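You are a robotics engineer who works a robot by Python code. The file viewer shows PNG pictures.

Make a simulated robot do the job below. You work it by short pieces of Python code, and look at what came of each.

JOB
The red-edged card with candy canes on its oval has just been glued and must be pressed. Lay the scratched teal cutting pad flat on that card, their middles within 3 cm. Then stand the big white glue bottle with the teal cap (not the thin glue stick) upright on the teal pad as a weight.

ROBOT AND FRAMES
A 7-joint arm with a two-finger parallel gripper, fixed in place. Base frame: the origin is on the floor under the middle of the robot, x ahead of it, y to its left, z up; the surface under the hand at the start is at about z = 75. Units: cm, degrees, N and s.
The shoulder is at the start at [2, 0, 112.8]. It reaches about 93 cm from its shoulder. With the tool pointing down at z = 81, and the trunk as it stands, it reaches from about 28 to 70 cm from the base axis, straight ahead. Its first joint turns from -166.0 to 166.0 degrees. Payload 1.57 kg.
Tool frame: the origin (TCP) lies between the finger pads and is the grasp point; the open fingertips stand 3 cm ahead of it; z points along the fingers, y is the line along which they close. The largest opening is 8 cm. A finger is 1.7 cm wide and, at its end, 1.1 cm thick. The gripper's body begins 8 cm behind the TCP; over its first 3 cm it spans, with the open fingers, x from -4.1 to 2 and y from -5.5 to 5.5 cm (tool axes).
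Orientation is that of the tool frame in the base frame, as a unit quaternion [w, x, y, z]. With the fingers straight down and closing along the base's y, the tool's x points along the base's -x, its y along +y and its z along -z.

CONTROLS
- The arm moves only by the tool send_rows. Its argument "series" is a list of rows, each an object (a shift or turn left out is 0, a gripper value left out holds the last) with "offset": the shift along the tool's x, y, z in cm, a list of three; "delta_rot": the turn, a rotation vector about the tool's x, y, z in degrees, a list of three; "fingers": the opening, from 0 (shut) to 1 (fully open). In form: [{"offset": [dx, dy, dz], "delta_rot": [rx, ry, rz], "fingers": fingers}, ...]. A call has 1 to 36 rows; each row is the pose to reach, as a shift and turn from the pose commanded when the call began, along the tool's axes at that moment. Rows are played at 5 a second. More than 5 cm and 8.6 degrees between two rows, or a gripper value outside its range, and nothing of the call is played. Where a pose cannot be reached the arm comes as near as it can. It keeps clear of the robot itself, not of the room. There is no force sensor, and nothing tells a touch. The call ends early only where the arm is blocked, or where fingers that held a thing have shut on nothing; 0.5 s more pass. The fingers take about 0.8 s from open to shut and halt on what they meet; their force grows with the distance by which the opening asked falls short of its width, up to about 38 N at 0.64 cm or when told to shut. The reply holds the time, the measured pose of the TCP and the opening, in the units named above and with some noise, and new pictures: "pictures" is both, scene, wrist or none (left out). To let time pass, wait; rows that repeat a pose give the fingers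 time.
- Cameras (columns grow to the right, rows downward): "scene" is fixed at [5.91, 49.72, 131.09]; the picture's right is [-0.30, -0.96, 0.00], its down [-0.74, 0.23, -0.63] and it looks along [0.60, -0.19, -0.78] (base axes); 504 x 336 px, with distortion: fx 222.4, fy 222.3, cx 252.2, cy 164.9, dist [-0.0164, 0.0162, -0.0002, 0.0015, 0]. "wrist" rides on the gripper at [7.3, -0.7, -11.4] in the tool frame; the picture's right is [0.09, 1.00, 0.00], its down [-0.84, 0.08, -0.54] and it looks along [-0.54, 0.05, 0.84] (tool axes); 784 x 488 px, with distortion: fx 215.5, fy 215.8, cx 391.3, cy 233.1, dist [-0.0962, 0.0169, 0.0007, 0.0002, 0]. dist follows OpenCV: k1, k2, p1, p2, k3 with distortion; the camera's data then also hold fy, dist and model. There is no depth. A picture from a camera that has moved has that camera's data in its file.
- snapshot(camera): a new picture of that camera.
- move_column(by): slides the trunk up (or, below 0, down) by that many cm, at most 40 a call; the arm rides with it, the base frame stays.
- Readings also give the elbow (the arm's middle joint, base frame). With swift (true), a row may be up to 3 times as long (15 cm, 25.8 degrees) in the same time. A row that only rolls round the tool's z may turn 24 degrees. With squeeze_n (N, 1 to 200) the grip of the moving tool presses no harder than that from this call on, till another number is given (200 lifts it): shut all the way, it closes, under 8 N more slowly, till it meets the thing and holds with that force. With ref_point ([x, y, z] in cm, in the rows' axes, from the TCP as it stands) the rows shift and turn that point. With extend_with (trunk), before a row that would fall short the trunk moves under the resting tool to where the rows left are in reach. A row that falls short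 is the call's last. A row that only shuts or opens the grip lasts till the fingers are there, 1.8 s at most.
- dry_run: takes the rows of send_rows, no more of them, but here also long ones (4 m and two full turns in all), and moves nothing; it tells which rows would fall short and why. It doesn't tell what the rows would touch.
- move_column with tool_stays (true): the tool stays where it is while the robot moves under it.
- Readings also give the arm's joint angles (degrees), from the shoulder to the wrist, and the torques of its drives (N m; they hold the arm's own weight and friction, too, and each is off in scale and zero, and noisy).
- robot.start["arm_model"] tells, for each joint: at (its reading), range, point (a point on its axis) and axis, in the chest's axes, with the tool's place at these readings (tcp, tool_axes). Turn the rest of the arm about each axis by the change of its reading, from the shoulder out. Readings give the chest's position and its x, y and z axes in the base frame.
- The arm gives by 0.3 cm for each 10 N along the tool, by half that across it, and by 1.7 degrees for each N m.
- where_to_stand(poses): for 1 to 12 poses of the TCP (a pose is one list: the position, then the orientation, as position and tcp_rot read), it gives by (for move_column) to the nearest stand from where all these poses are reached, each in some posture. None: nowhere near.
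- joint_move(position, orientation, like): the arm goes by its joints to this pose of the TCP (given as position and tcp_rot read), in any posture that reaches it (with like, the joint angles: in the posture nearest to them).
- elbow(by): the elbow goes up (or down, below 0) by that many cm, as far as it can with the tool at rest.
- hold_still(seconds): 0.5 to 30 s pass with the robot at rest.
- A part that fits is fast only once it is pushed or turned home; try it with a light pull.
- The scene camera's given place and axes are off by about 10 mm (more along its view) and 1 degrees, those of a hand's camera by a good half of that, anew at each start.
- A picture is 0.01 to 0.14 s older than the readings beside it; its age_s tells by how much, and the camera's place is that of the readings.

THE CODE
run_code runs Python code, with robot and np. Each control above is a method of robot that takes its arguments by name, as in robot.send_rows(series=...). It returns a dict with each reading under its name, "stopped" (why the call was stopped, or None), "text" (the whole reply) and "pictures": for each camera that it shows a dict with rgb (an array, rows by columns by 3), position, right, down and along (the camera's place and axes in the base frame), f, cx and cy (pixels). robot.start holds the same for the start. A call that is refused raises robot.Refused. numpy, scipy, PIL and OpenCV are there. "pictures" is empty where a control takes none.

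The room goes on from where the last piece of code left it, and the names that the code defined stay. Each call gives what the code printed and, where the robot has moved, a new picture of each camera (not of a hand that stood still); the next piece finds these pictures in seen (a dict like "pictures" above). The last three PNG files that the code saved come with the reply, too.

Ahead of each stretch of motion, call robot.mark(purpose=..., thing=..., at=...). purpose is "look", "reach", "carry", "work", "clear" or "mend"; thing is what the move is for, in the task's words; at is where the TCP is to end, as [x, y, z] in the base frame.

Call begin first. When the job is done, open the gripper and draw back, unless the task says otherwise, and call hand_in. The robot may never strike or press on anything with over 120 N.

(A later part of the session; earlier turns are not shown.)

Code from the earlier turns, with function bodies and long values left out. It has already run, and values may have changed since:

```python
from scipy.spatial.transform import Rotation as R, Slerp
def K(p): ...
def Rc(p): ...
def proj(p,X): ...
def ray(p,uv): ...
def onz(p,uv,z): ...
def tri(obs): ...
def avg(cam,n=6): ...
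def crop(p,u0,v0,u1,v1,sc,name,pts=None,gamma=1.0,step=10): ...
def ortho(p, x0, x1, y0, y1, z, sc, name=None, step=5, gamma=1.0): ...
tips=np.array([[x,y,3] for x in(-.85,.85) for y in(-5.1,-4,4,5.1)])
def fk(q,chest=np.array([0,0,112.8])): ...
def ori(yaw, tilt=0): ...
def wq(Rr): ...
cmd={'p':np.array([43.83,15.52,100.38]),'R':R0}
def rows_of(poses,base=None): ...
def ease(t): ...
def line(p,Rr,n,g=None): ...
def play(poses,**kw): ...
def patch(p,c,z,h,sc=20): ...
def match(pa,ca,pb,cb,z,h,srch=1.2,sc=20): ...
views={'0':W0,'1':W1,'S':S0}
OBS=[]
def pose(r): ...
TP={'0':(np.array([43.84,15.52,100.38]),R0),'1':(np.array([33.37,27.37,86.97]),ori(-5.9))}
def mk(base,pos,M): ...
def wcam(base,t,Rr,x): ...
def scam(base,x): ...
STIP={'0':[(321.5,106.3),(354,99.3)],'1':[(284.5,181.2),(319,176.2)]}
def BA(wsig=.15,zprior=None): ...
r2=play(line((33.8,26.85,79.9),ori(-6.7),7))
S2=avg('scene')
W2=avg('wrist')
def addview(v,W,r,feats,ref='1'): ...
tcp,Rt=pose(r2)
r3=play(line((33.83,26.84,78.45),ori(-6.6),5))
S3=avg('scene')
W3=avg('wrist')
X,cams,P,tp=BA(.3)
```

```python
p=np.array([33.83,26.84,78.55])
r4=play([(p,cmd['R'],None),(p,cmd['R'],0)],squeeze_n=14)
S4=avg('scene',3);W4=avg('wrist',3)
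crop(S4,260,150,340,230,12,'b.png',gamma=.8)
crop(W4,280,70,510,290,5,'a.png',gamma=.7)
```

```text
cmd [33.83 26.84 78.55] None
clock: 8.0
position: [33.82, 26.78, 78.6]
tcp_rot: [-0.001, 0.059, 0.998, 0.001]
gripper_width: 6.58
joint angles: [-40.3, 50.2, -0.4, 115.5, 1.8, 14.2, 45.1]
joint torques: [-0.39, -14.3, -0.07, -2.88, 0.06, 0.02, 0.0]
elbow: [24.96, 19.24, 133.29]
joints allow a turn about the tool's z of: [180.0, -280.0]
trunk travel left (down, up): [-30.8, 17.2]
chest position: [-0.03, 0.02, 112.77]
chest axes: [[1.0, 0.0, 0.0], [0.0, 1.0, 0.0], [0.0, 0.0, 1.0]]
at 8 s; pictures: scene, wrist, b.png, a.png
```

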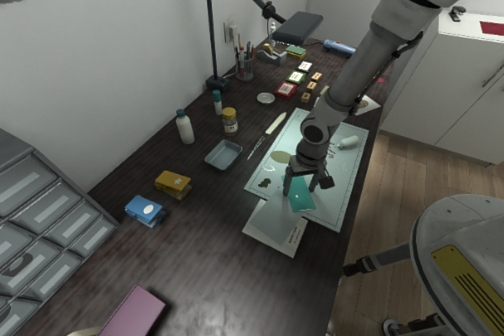

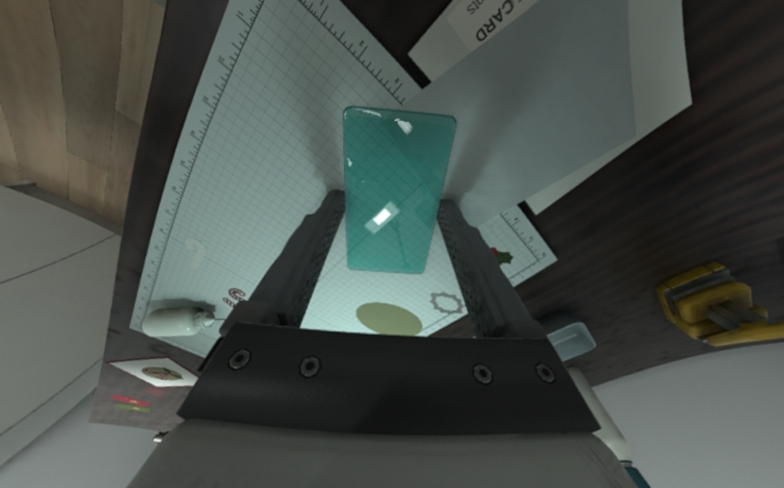

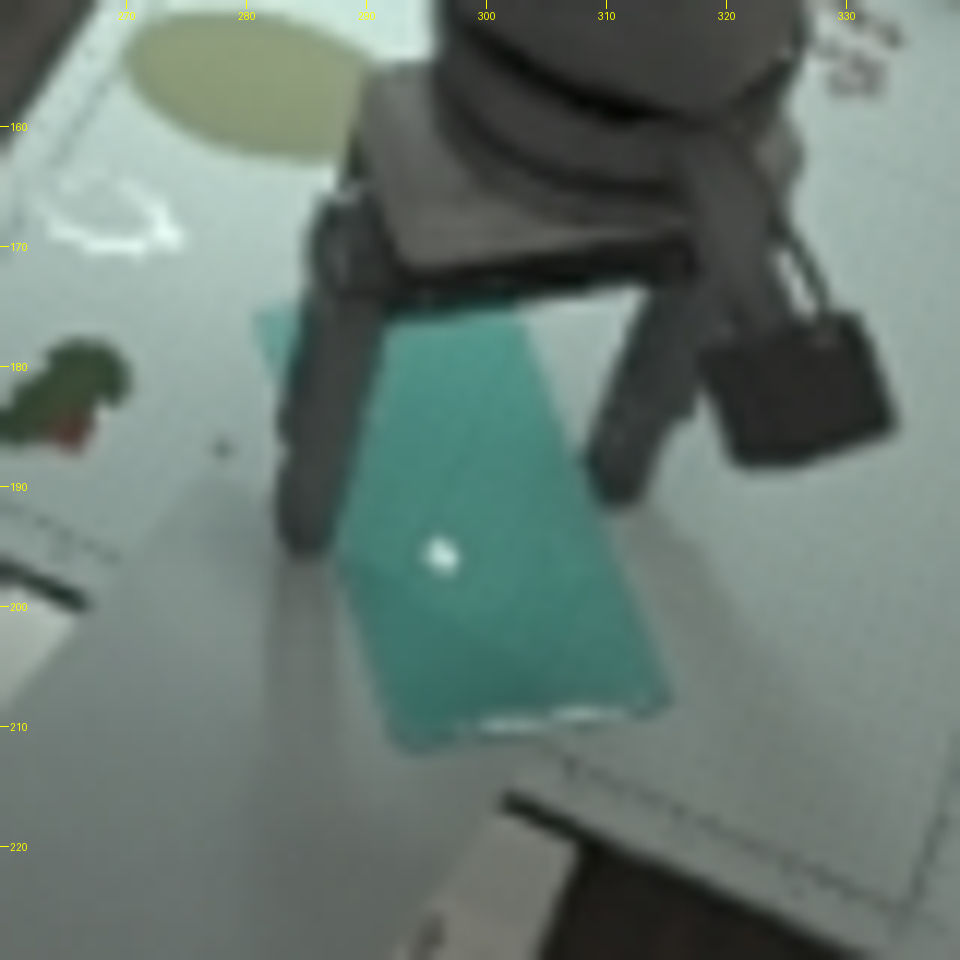

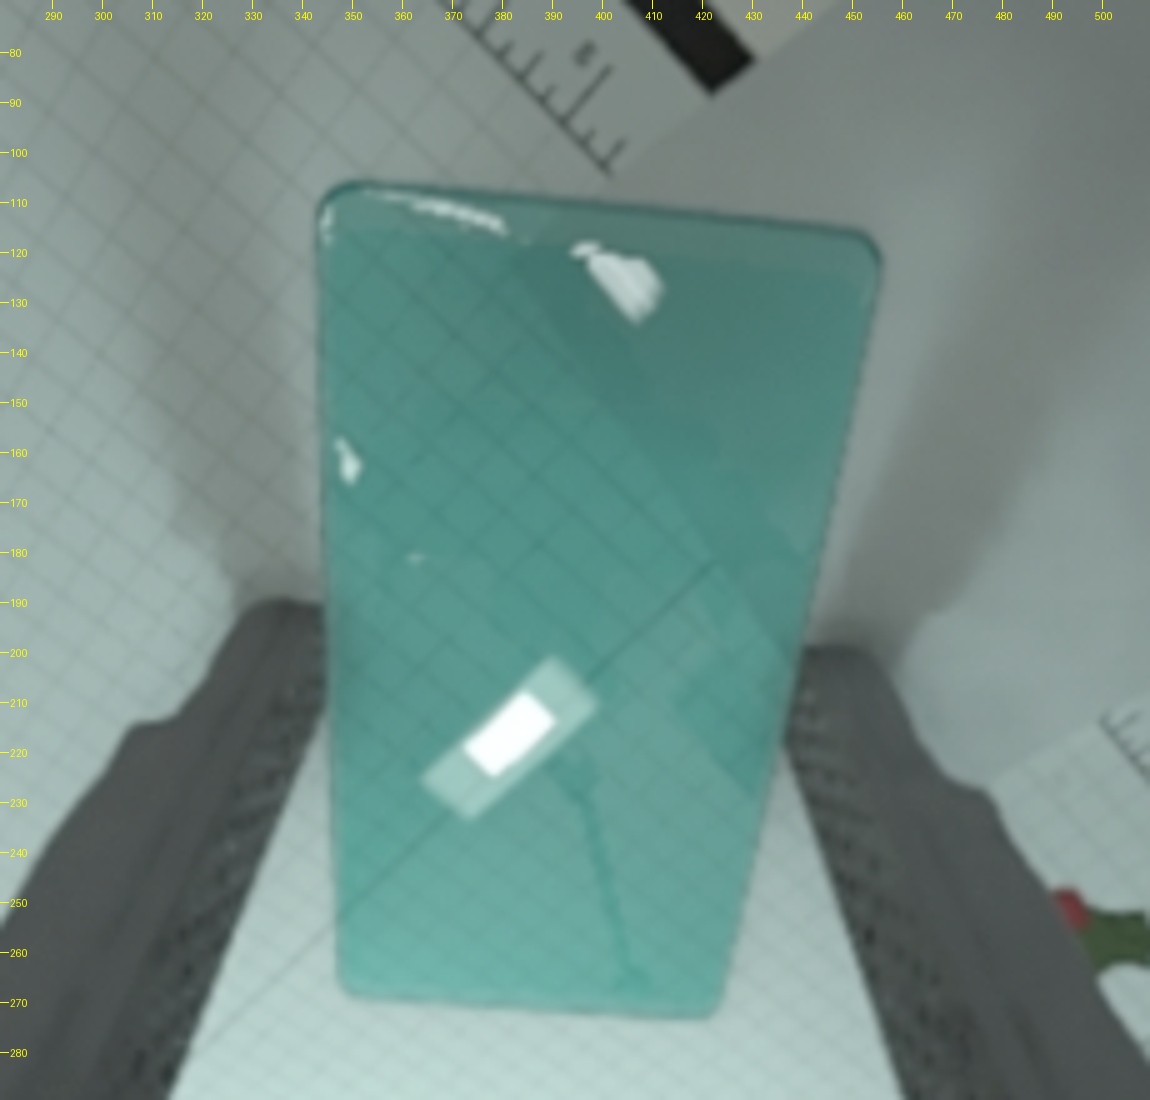

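```python
robot.mark(purpose='carry',thing='teal cutting pad',at=[65.45,-15.55,78.5])
r5=play(line((33.95,26.65,82),cmd['R'],6))
S5=avg('scene',3);W5=avg('wrist',3)
crop(S5,260,140,350,230,11,'b.png',gamma=.8)
crop(W5,280,70,510,290,5,'a.png',gamma=.7)
```

```text
cmd [33.95 26.65 82.  ] None
clock: 9.6
position: [33.93, 26.65, 82.05]
tcp_rot: [-0.001, 0.059, 0.998, 0.001]
gripper_width: 6.58
joint angles: [-40.2, 44.9, -0.6, 117.2, 1.8, 17.9, 44.9]
joint torques: [0.12, -14.51, -0.1, -3.17, 0.05, 0.04, -0.05]
elbow: [23.46, 17.93, 136.07]
joints allow a turn about the tool's z of: [180.0, -280.0]
trunk travel left (down, up): [-30.8, 17.2]
chest position: [-0.03, 0.02, 112.78]
chest axes: [[1.0, 0.0, 0.0], [0.0, 1.0, 0.0], [0.0, 0.0, 1.0]]
at 10 s; pictures: scene, wrist, b.png, a.png
```

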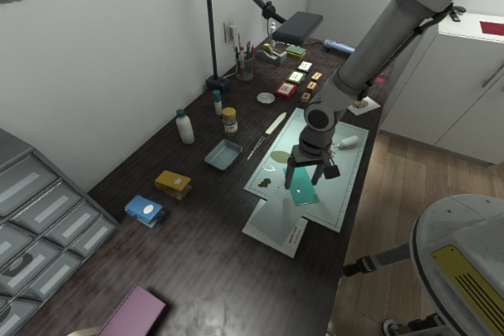

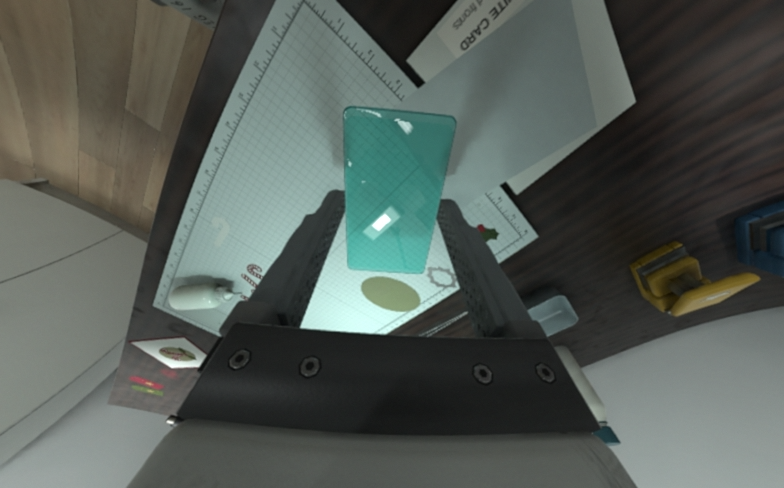

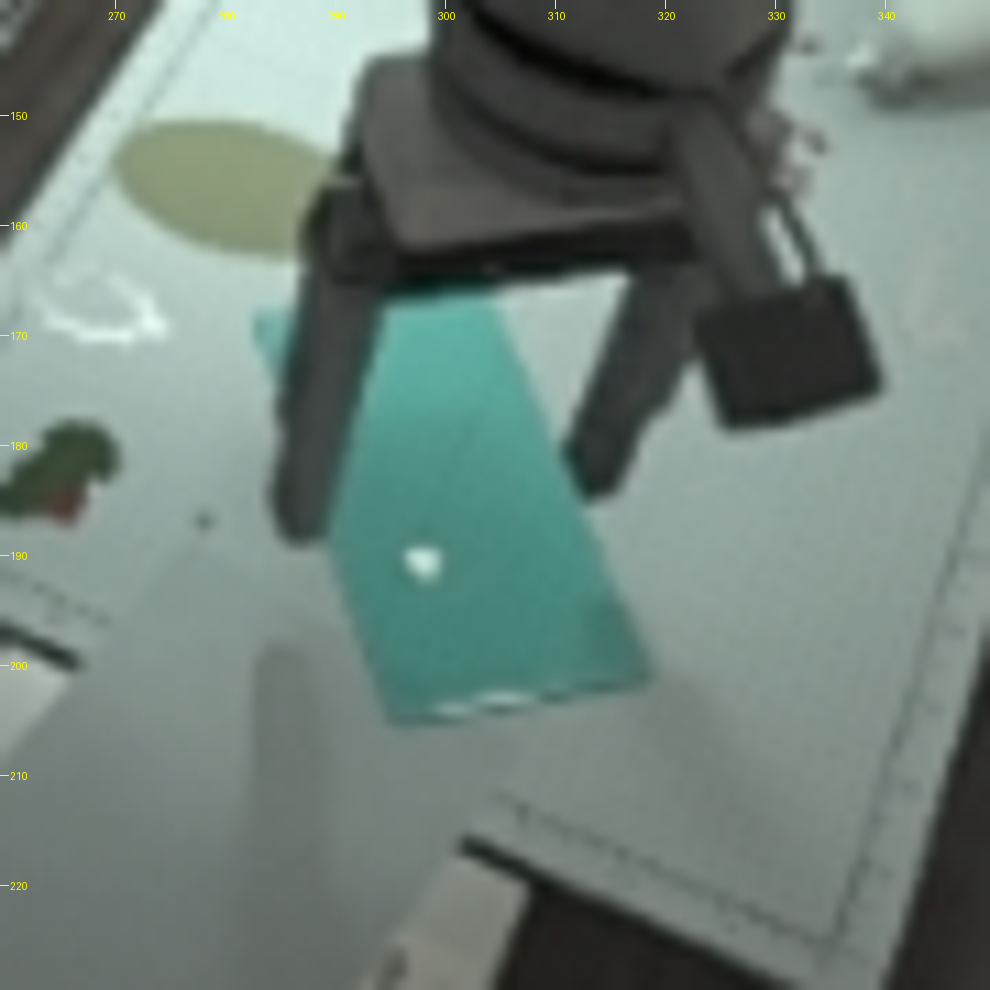

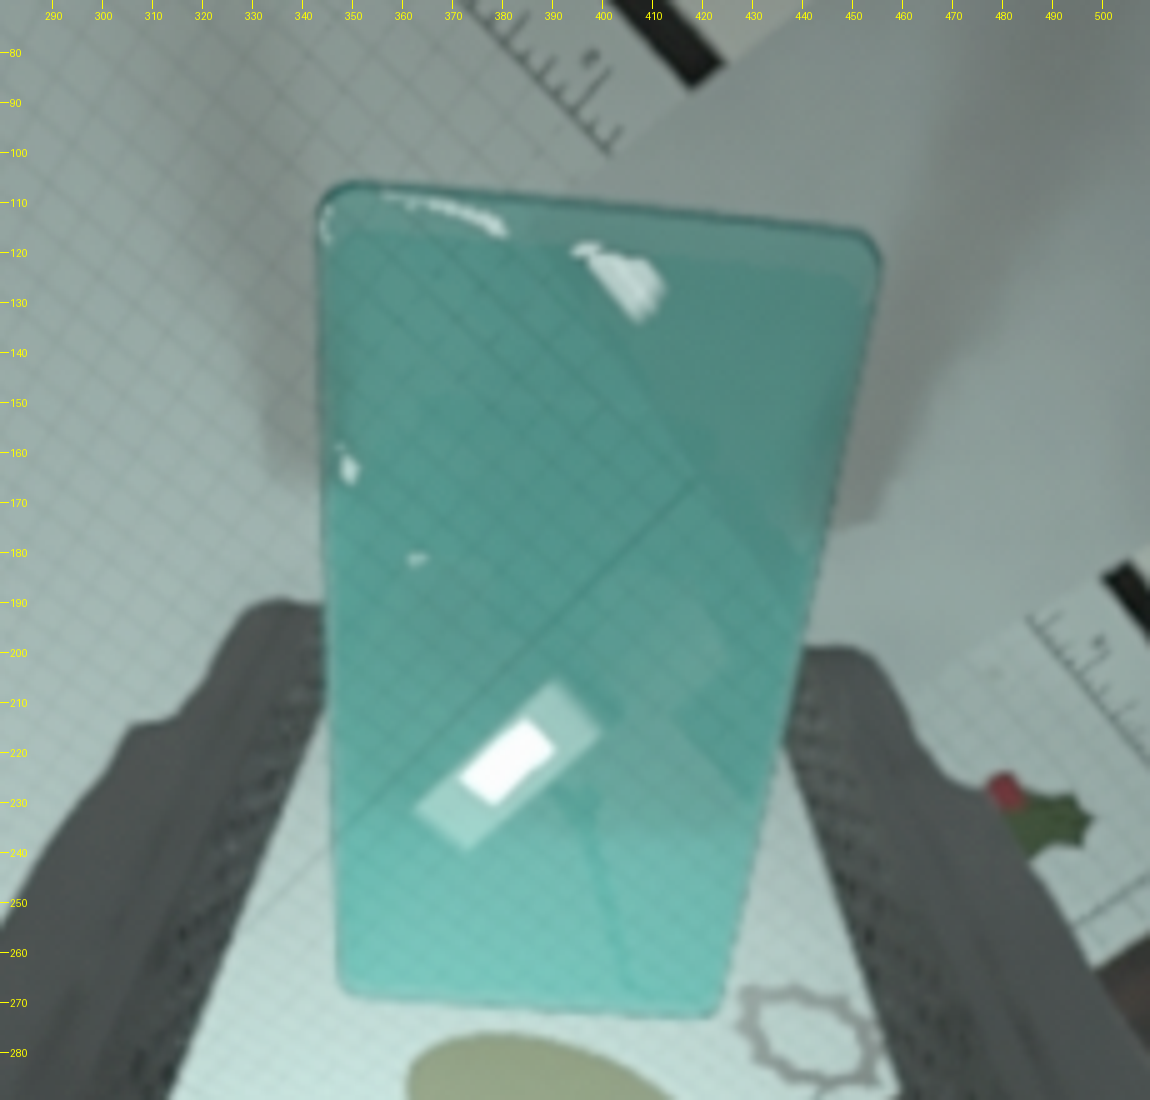

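```python
ps=line((65.45,-15.55,82),ori(-79.8),24)
ps=[(p+[0,0,4*np.sin(np.pi*ease((i+1)/24))**.7 if i<23 else 0],Rr,g) for i,(p,Rr,g) in enumerate(ps)]
print(np.array([p for p,_,_ in ps]))
d=robot.dry_run(series=rows_of(ps))['text'];print(d)
if 'every row is in reach' in d:
    r6=play(ps)
    S6=avg('scene',3);W6=avg('wrist')
    c6=wcam(W6,*pose(r6),X)
    ortho(c6,54,78,-28,-3,75.45,40,'oW.png',gamma=.8,step=2)
    crop(W6,280,70,510,290,5,'a.png',gamma=.7)
```

```text
[[ 34.11  26.44  82.22]
 [ 34.57  25.82  82.57]
 [ 35.3   24.84  82.98]
 [ 36.28  23.52  83.43]
 [ 37.48  21.92  83.9 ]
 [ 38.87  20.06  84.36]
 [ 40.43  17.97  84.8 ]
 [ 42.12  15.71  85.2 ]
 [ 43.92  13.3   85.54]
 [ 45.8   10.78  85.79]
 [ 47.74   8.18  85.95]
 [ 49.7    5.55  86.  ]
 [ 51.66   2.92  85.95]
 [ 53.6    0.32  85.79]
 [ 55.48  -2.2   85.54]
 [ 57.28  -4.61  85.2 ]
 [ 58.97  -6.87  84.8 ]
 [ 60.53  -8.96  84.36]
 [ 61.92 -10.82  83.9 ]
 [ 63.12 -12.42  83.43]
 [ 64.1  -13.74  82.98]
 [ 64.83 -14.72  82.57]
 [ 65.29 -15.34  82.22]
 [ 65.45 -15.55  82.  ]]
every row is in reach
cmd [ 65.45 -15.55  82.  ] None
clock: 14.8
position: [65.47, -15.6, 82.14]
tcp_rot: [0.001, 0.64, 0.769, 0.0]
gripper_width: 6.58
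joint angles: [7.2, 72.5, -15.4, 52.5, 17.6, 56.8, 57.9]
joint torques: [0.0, -20.17, -1.59, -5.67, 0.05, -0.03, -0.03]
elbow: [36.96, -5.23, 120.47]
joints allow a turn about the tool's z of: [130.0, -260.0]
trunk travel left (down, up): [-30.8, 17.2]
chest position: [-0.03, 0.02, 112.78]
chest axes: [[1.0, 0.0, 0.0], [0.0, 1.0, 0.0], [0.0, 0.0, 1.0]]
at 15 s; pictures: scene, wrist, oW.png, a.png
```

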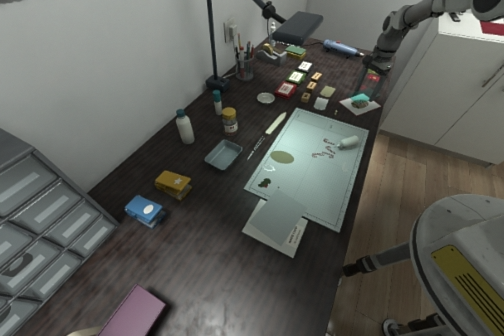

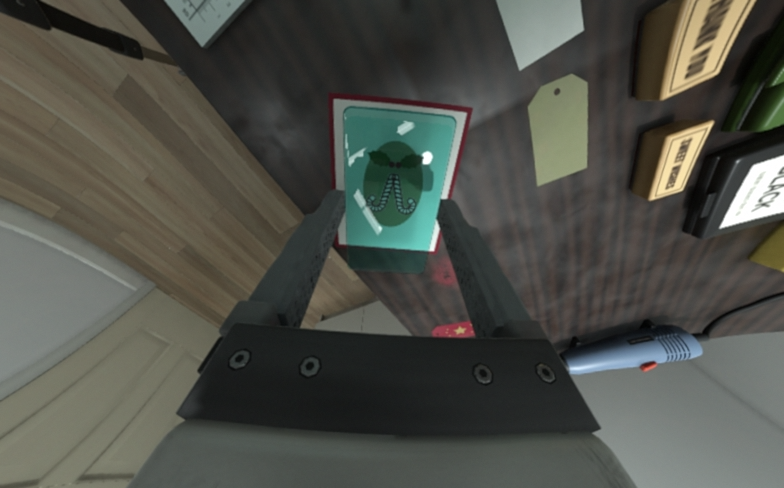

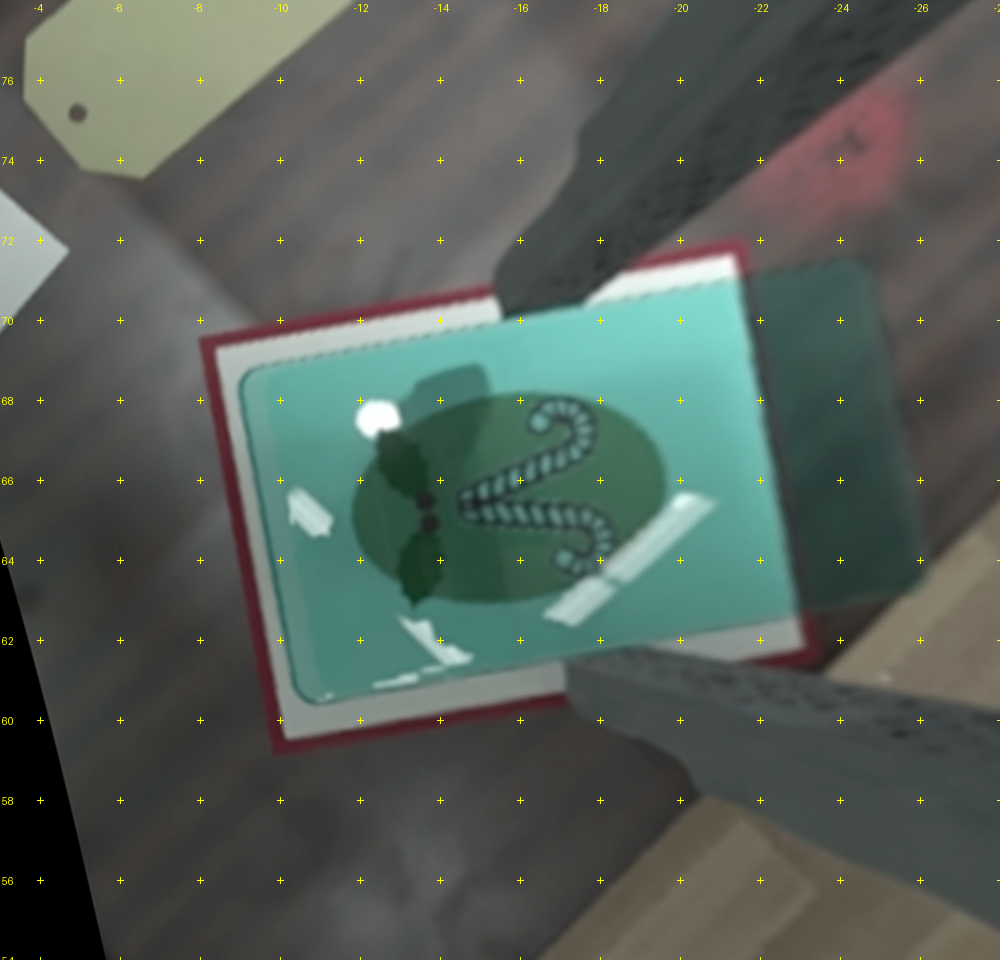

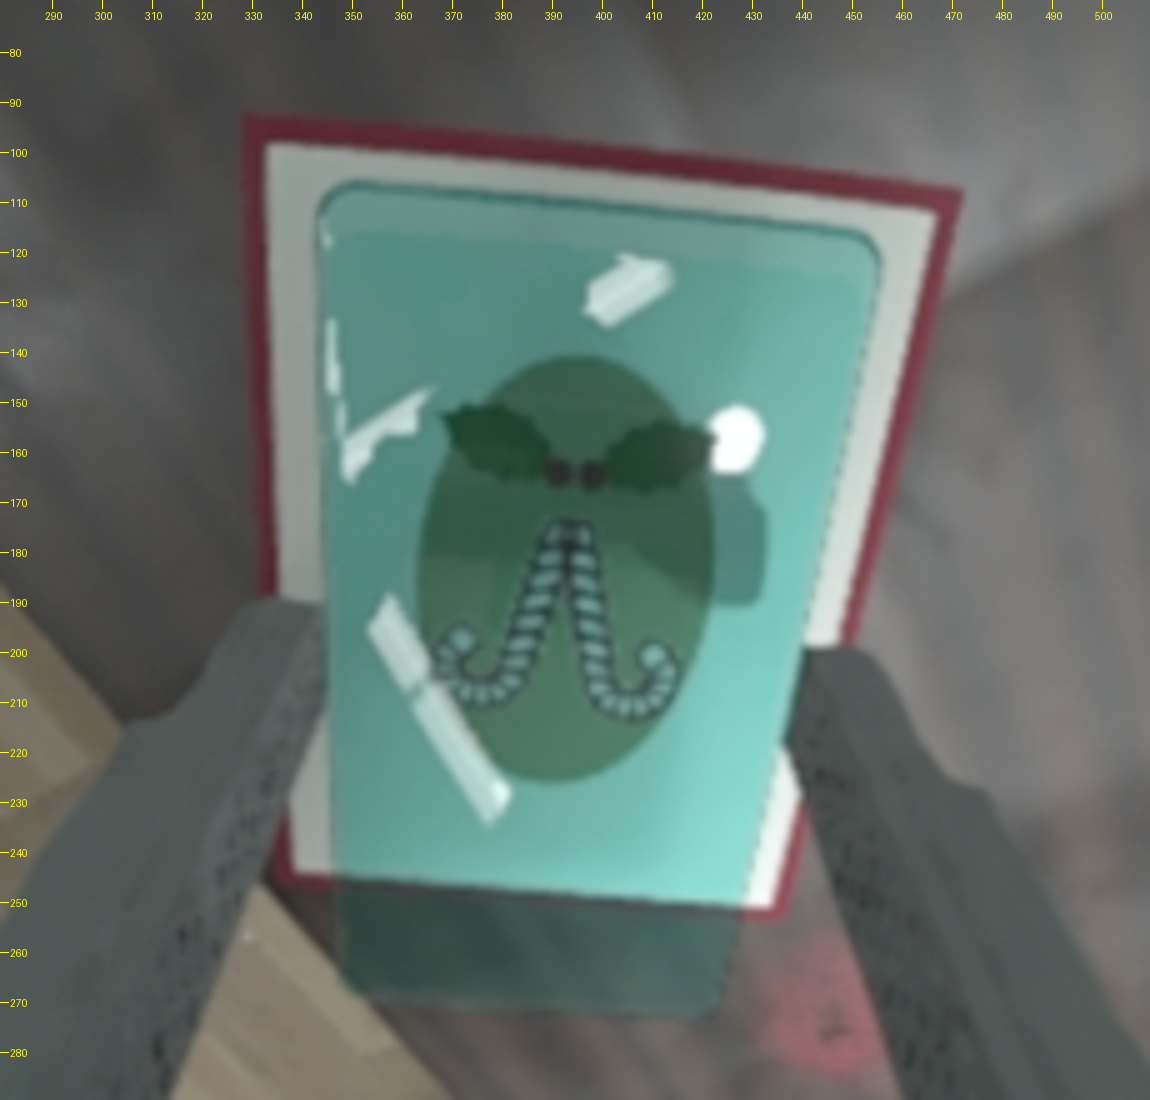

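```python
robot.mark(purpose='carry',thing='teal cutting pad',at=[65.5,-15.65,78.35])
r7=play(line((65.5,-15.63,78.33),ori(-79.9),8))
S7=avg('scene',3);W7=avg('wrist')
crop(W7,280,50,520,300,5,'a.png',gamma=.7)
crop(S7,325,60,400,125,14,'b.png',gamma=.8)
```

```text
cmd [ 65.5  -15.63  78.33] None
clock: 16.6
position: [65.66, -15.65, 78.46]
tcp_rot: [0.0, 0.642, 0.766, 0.001]
gripper_width: 6.58
joint angles: [7.7, 77.3, -15.1, 49.0, 17.9, 55.5, 58.6]
joint torques: [0.07, -20.29, -1.56, -5.93, 0.05, 0.04, 0.03]
elbow: [37.65, -5.59, 117.68]
joints allow a turn about the tool's z of: [120.0, -250.0]
trunk travel left (down, up): [-30.8, 17.2]
chest position: [-0.02, 0.02, 112.78]
chest axes: [[1.0, 0.0, -0.0001], [0.0, 1.0, 0.0], [0.0001, 0.0, 1.0]]
at 17 s; pictures: scene, wrist, a.png, b.png
```

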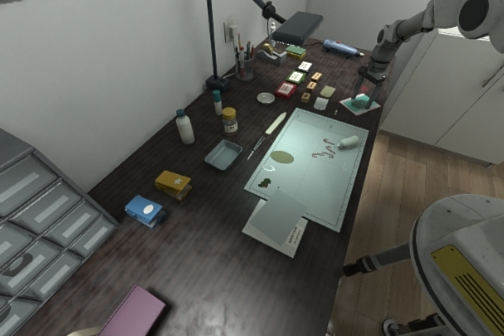

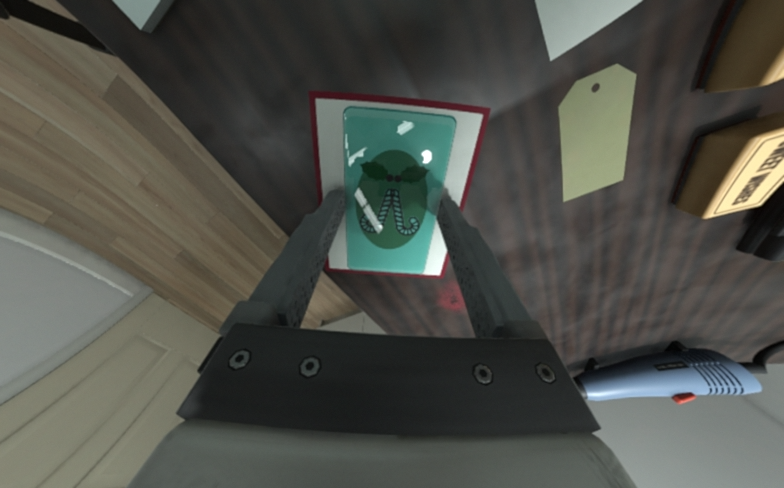

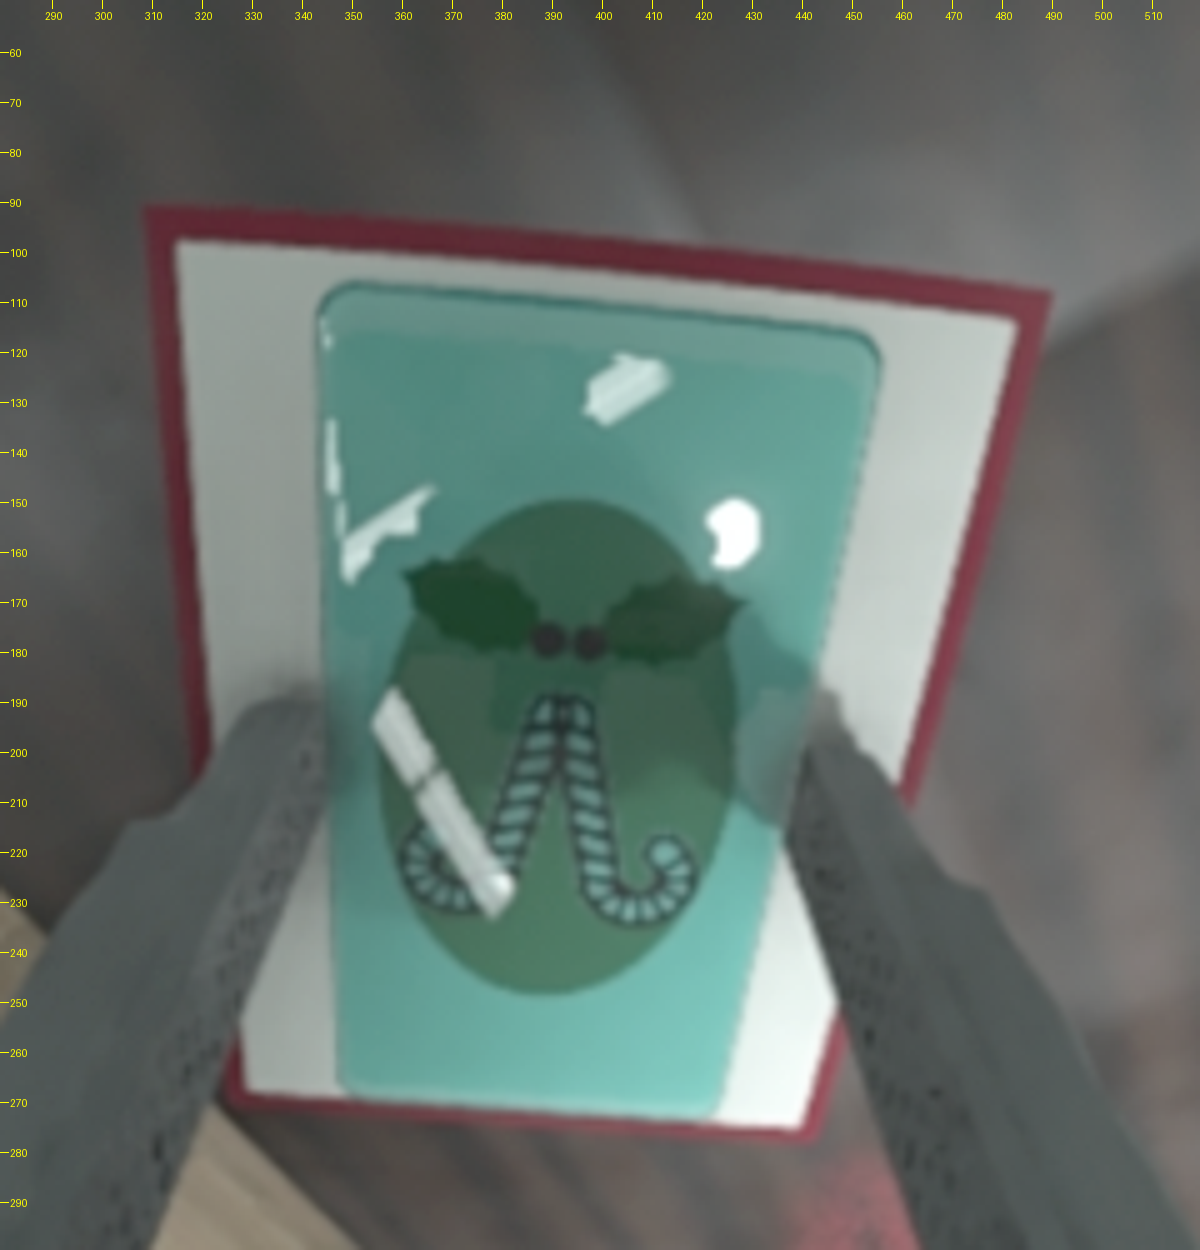

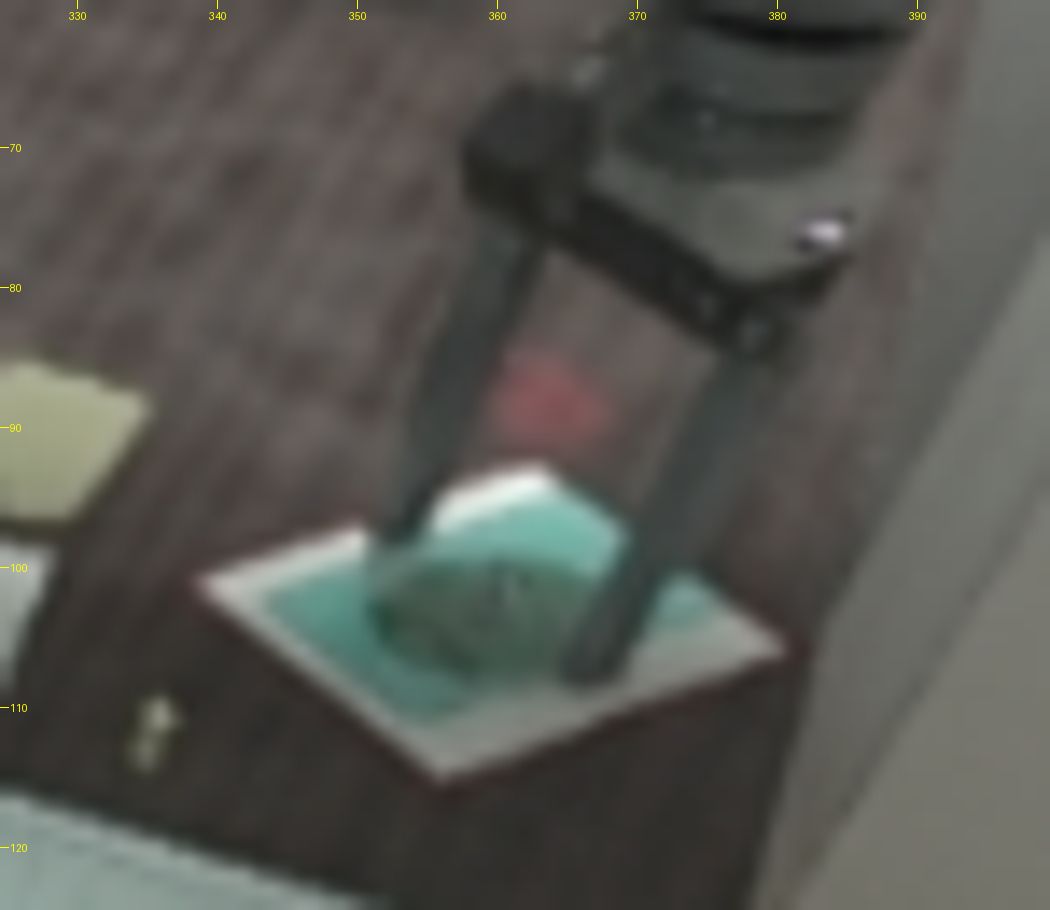

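```python
c7=wcam(W7,*pose(r7),X)
for z in (75.2,75.4,75.6,75.8):
    a=onz(c6,[(328,92.5),(472,107.5),(436,254)],z);b=onz(c7,[(308,90.5),(490,108),(442.5,278)],z)
    print(z,np.linalg.norm(np.diff(a,axis=0),axis=1),np.linalg.norm(np.diff(b,axis=0),axis=1))
cS=cams['S'];c0=cams['0']
print('cap top',tri([(cS,(179.7,111.3)),(c0,(590.3,301))]))
print('bottle base',onz(cS,[(187.7,139),(181.5,140),(194,138),(188,143.8)],75.5),onz(c0,[(552.5,260),(547,254)],75.5))
print('tray',[tri([(cS,a),(c0,b)]) for a,b in [((203.7,159.3),(574,213)),((223.5,138.7),(522,240.5)),((242,147.5),(509.5,213)),((222.5,169.5),(565,184))]])
print('jar',onz(cS,[(230,130)],75.5),onz(cS,[(228.3,111)],84))
print('stick',onz(cS,[(218.5,112)],75.5),onz(cS,[(216,91.5)],86))
print('wall line',onz(cS,[(160,129),(206,89),(90,193)],75.5))
for z in [110,111,112,113,114]:
    L=onz(cS,[(272,33),(302,37),(322,16),(298,11),(268,11)],z)
    Lb=L.copy();Lb[:,2]-=2
    print(z,L[:,:2].round(1).tolist(),proj(c0,L[:2]).round().tolist(),proj(c0,Lb[:2]).round().tolist(),proj(cS,Lb[1:2]).round().tolist())
crop(W7,0,0,784,488,2,'a.png',gamma=.7,step=50)
crop(S7,130,0,420,220,5,'b.png',gamma=.7,step=20)
```

```text
75.2 [10.74 14.09] [10.85 14.12]
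75.4 [10.62 13.93] [10.7  13.93]
75.6 [10.5  13.77] [10.55 13.73]
75.8 [10.38 13.62] [10.4  13.54]
cap top (array([64.14, 54.21, 87.82]), [array([-0.1, -0.2]), array([-0.1, -0.3])])
bottle base [[64.67 54.33 75.5 ]
 [64.8  56.45 75.5 ]
 [64.54 52.15 75.5 ]
 [62.3  54.51 75.5 ]] [[64.7  54.56 75.5 ]
 [63.1  52.25 75.5 ]]
tray [(array([51.56, 50.46, 77.95]), [array([0.2, 0.3]), array([0.2, 0.5])]), (array([58.58, 42.66, 77.96]), [array([0.1, 0.3]), array([0.1, 0.5])]), (array([53.02, 37.78, 77.82]), [array([0.2, 0.4]), array([0.2, 0.7])]), (array([46.38, 45.78, 77.64]), [array([-0., -0.]), array([-0. , -0.1])])]
jar [[64.92 39.11 75.5 ]] [[64.86 39.12 84.  ]]
stick [[76.27 40.97 75.5 ]] [[74.08 41.18 86.  ]]
wall line [[72.75 63.33 75.5 ]
 [93.47 42.93 75.5 ]
 [50.68 83.85 75.5 ]]
110 [[56.1, 29.1], [52.3, 23.5], [62.7, 12.9], [67.9, 17.3], [70.0, 25.1]] [[578.0, 476.0], [525.0, 468.0]] [[558.0, 436.0], [510.0, 423.0]] [[300.0, 46.0]]
111 [[53.6, 30.1], [50.0, 24.8], [59.9, 14.7], [64.8, 18.9], [66.9, 26.3]] [[643.0, 505.0], [592.0, 495.0]] [[605.0, 446.0], [560.0, 432.0]] [[300.0, 47.0]]
112 [[51.1, 31.2], [47.7, 26.1], [57.1, 16.5], [61.7, 20.5], [63.7, 27.5]] [[799.0, 598.0], [753.0, 591.0]] [[680.0, 470.0], [638.0, 450.0]] [[300.0, 47.0]]
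113 [[48.7, 32.2], [45.4, 27.4], [54.3, 18.3], [58.7, 22.1], [60.5, 28.7]] [[1573.0, 1103.0], [2132.0, 1545.0]] [[882.0, 561.0], [855.0, 539.0]] [[300.0, 48.0]]
114 [[46.2, 33.2], [43.1, 28.7], [51.5, 20.1], [55.6, 23.7], [57.3, 29.9]] [[11643.0, 6986.0], [87423.0, 49916.0]] [[2129.0, 1166.0], [3541.0, 1766.0]] [[300.0, 49.0]]
at 17 s; pictures: a.png, b.png
```

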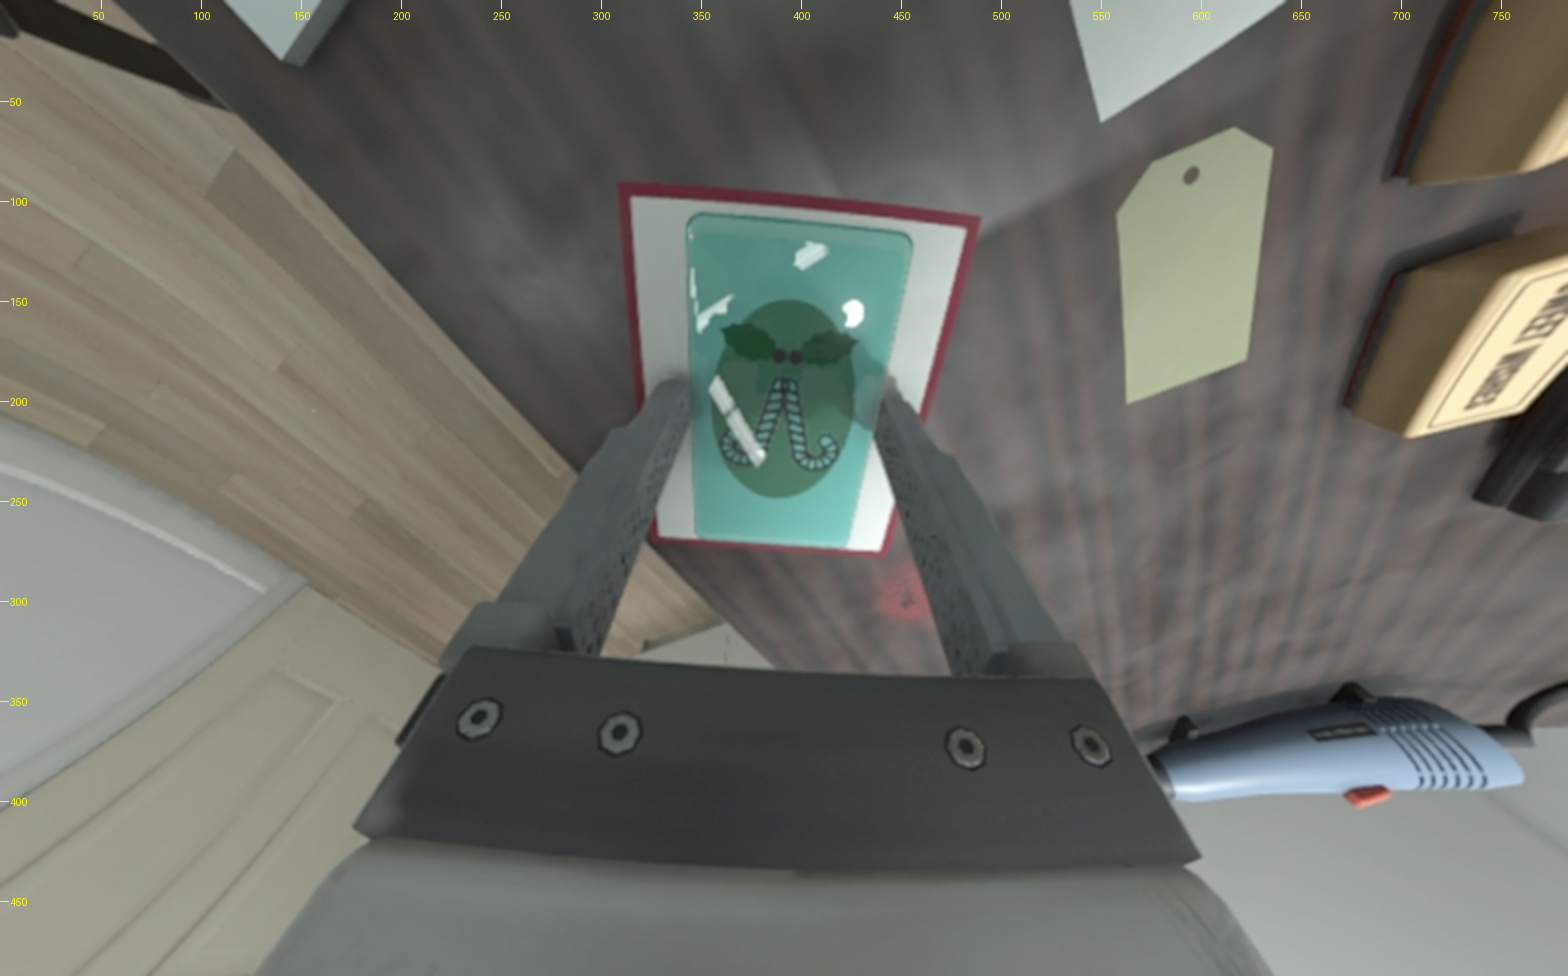

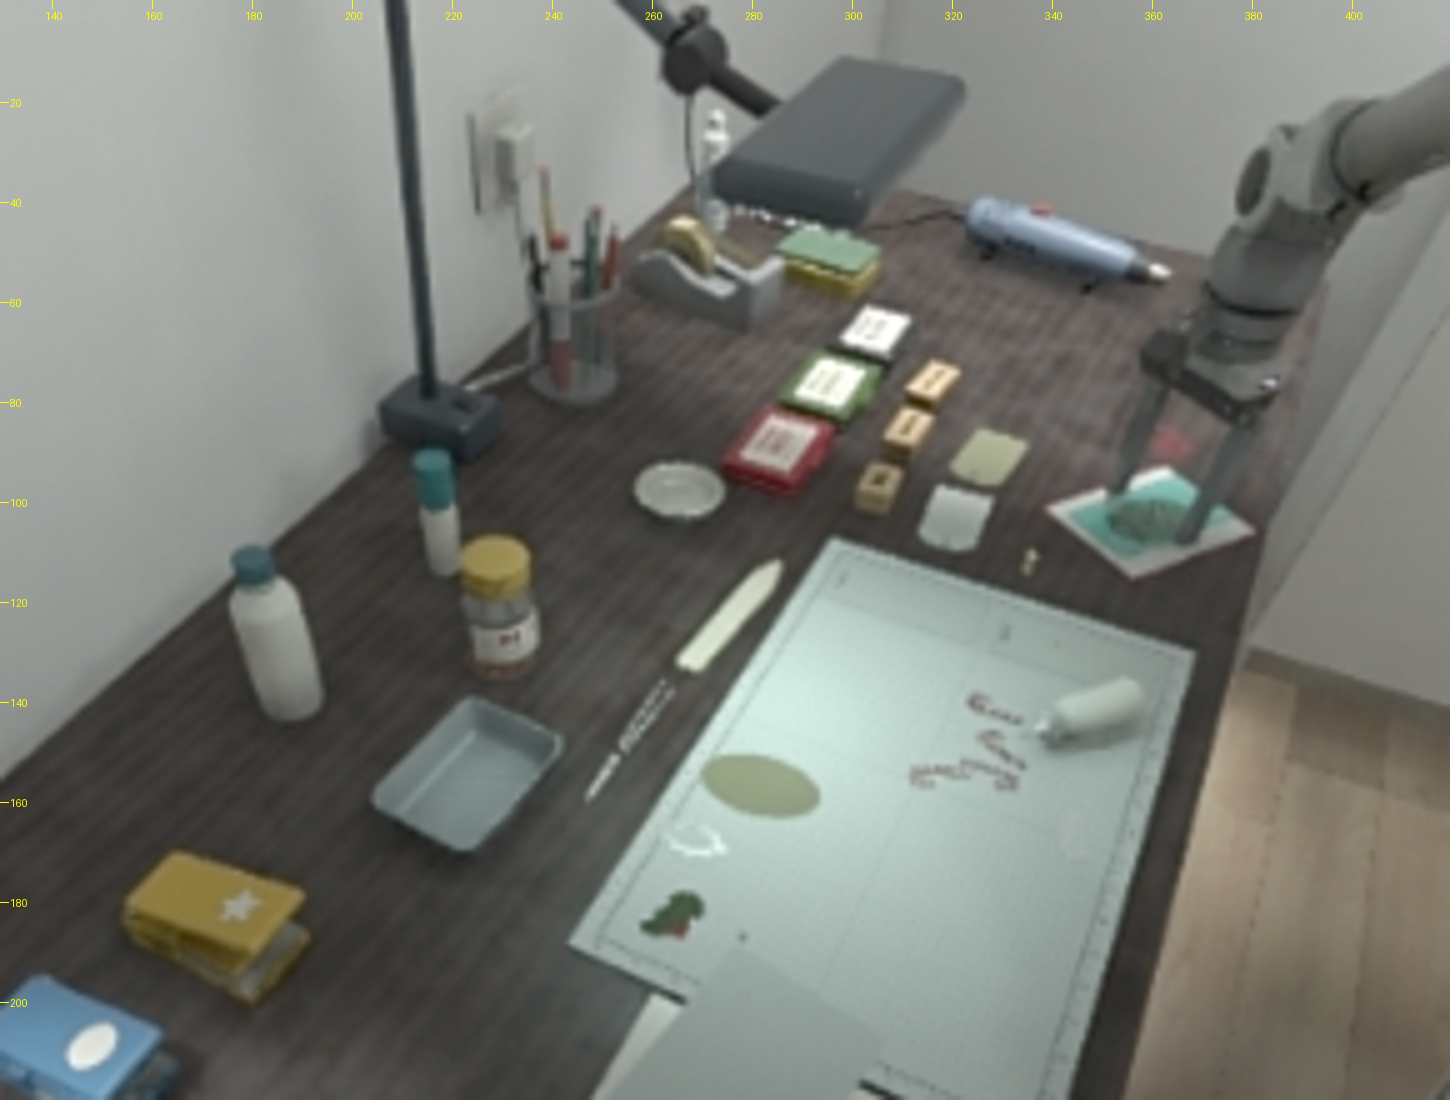

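```python
from scipy.special import comb
def ori3(b,tilt,roll): return ori(b,tilt)*R.from_euler('z',roll,degrees=True)
def bez(C,n,e=ease):
    C=np.array(C,float);m=len(C)-1;t=np.linspace(0,1,600)
    B=sum(comb(m,i)*(t**i*(1-t)**(m-i))[:,None]*C[i] for i in range(m+1))
    sarc=np.r_[0,np.cumsum(np.linalg.norm(np.diff(B,axis=0),axis=1))];sarc/=sarc[-1]
    u=e(np.arange(1,n+1)/n)
    return np.array([np.interp(u,sarc,B[:,k]) for k in range(3)]).T,u
Lc=np.array([(51.8,30.9),(48.4,25.7),(58,16),(62.6,20)])
LP=np.array([[*(Lc[0]*(1-a)*(1-b)+Lc[1]*a*(1-b)+Lc[2]*a*b+Lc[3]*(1-a)*b),z] for a in np.linspace(0,1,5) for b in np.linspace(0,1,9) for z in (109.5,112)])
JAR=np.array([[64.9+2.7*np.cos(a),39.1+2.7*np.sin(a),z] for a in np.linspace(0,6.28,16) for z in (78,81,84.3)])
HAND=np.array([[x,y,z] for x in(-.85,.85) for y in(-5.3,-4,4,5.3) for z in (3,0,-4,-8)]+[[x,y,z] for x in(-4.1,2) for y in(-6,0,6) for z in(-8,-11)]+[[9.2,y,z] for y in(-3,1.6) for z in(-10.3,-13)])
def dmin(A,B): return np.linalg.norm(A[:,None]-B[None],axis=2).min()
def clear(ps,sh=np.array([2,0,112.8])):
    for p,Rr,g in ps:
        w=p-22.5*Rr.apply([0,0,1]);d=np.linalg.norm(w-sh);e1=(w-sh)/d;up=np.array([0,0,1])-e1[2]*e1;up/=np.linalg.norm(up)
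        a=(36.2**2-34.2**2+d*d)/(2*d);el=sh+a*e1+np.sqrt(max(36.2**2-a*a,0))*up
        A=np.r_[np.linspace(el,w,20),np.linspace(w,p,12)];H=p+Rr.apply(HAND)
        print(p,'reach %.1f lamp-axis %.1f jar %.1f low %.1f'%(d,dmin(A,LP),dmin(H,JAR),H[:,2].min()))
BT=np.array([64.4,54.35,82.0]);TILT=56;RB=ori(41,TILT)
pre=BT-9*RB.apply([0,0,1])
p0=cmd['p'].copy()
up=[(p0,cmd['R'],1.0),(p0+[0,0,.5],cmd['R'],None),(p0+[-.05,0,1.7],cmd['R'],None)]
e2=lambda t: ease(t)+.45*t*(1-t)**2
Pp,u=bez([up[-1][0],up[-1][0]+[-1,0,12],(56,0,90),(50,25,91),pre-16*RB.apply([0,0,1])+[0,0,-4],pre],26,e2)
ps=up+[(p,ori3(np.degrees(np.arctan2(p[1],p[0]-2)) if k<1 else 41,TILT*ease(np.clip((k-.02)/.75,0,1)),(79.9+np.degrees(np.arctan2(p0[1],p0[0]-2)))*(1-ease(np.clip((k-.02)/.98,0,1)))),None) for p,k in zip(Pp,u)]
clear(ps+[(BT,RB,None)])
def steps(ps):
    q=[(cmd['p'],cmd['R'],None)]+ps
    print(np.array([np.linalg.norm(a[0]-b[0]) for a,b in zip(q,q[1:])]));print(np.array([np.degrees((a[1].inv()*b[1]).magnitude()) for a,b in zip(q,q[1:])]))
steps(ps)
print(robot.dry_run(series=rows_of(ps+[(BT,RB,None),(BT+[.5,.5,0],RB,None),(BT+[0,0,5],RB,None)]))['text'])
```

```text
[ 65.5  -15.63  78.33] reach 66.5 lamp-axis 28.9 jar 42.9 low 75.3
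[ 65.5  -15.63  78.83] reach 66.4 lamp-axis 28.9 jar 43.0 low 75.8
[ 65.45 -15.63  80.03] reach 66.1 lamp-axis 28.9 jar 43.1 low 77.0
[ 65.27 -15.52  81.52] reach 65.7 lamp-axis 28.9 jar 43.3 low 78.5
[ 64.85 -15.01  83.32] reach 64.9 lamp-axis 28.6 jar 43.1 low 80.3
[ 64.12 -13.83  85.15] reach 63.5 lamp-axis 27.9 jar 42.4 low 82.1
[ 63.12 -11.92  86.68] reach 61.4 lamp-axis 26.6 jar 41.0 low 83.5
[61.98 -9.46 87.82] reach 58.9 lamp-axis 24.6 jar 39.2 low 84.4
[60.77 -6.6  88.66] reach 56.1 lamp-axis 22.2 jar 37.3 low 85.0
[59.55 -3.44 89.27] reach 53.0 lamp-axis 19.4 jar 35.6 low 85.3
[58.35 -0.04 89.73] reach 49.9 lamp-axis 16.9 jar 32.9 low 85.5
[57.2   3.53 90.06] reach 46.8 lamp-axis 15.2 jar 29.0 low 85.6
[56.11  7.25 90.3 ] reach 44.1 lamp-axis 14.4 jar 25.2 low 85.6
[55.11 11.07 90.48] reach 41.8 lamp-axis 14.2 jar 21.7 low 85.7
[54.22 14.95 90.59] reach 40.2 lamp-axis 13.9 jar 18.5 low 86.0
[53.46 18.84 90.66] reach 39.4 lamp-axis 13.6 jar 15.8 low 86.2
[52.87 22.71 90.68] reach 39.3 lamp-axis 13.2 jar 13.7 low 86.6
[52.46 26.52 90.65] reach 40.0 lamp-axis 12.7 jar 12.2 low 86.9
[52.27 30.22 90.56] reach 41.3 lamp-axis 12.5 jar 11.3 low 87.1
[52.32 33.75 90.39] reach 43.1 lamp-axis 12.4 jar 9.4 low 87.3
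[52.63 37.06 90.14] reach 45.2 lamp-axis 12.4 jar 7.2 low 87.2
[53.23 40.06 89.79] reach 47.5 lamp-axis 12.0 jar 5.4 low 87.1
[54.07 42.7  89.35] reach 49.9 lamp-axis 11.8 jar 4.2 low 86.8
[55.09 44.89 88.84] reach 52.1 lamp-axis 11.7 jar 3.7 low 86.4
[56.18 46.62 88.3 ] reach 54.2 lamp-axis 11.6 jar 3.8 low 85.9
[57.2 47.9 87.8] reach 55.8 lamp-axis 11.6 jar 4.2 low 85.4
[58.03 48.78 87.4 ] reach 57.1 lamp-axis 11.5 jar 4.5 low 85.0
[58.58 49.29 87.13] reach 57.9 lamp-axis 11.5 jar 4.5 low 84.7
[58.77 49.45 87.03] reach 58.2 lamp-axis 11.5 jar 4.5 low 84.7
[64.4  54.35 82.  ] reach 66.6 lamp-axis 12.2 jar 3.5 low 79.6
[0.   0.5  1.2  1.5  1.92 2.3  2.64 2.95 3.22 3.44 3.63 3.77 3.88 3.95 3.98 3.97 3.92 3.83 3.7  3.54 3.33 3.08 2.8  2.48 2.11 1.71 1.27 0.79 0.27]
[ 0.    0.    0.    0.04  0.53  1.58  2.92  4.37  5.83  7.26  8.56  9.64 10.41 10.8  10.77 10.33  9.53  8.45  7.22  5.98  4.87  3.81  2.79  1.87  1.11  0.56
  0.22  0.05  0.06]
every row is in reach
at 17 s; pictures: scene, wrist
```

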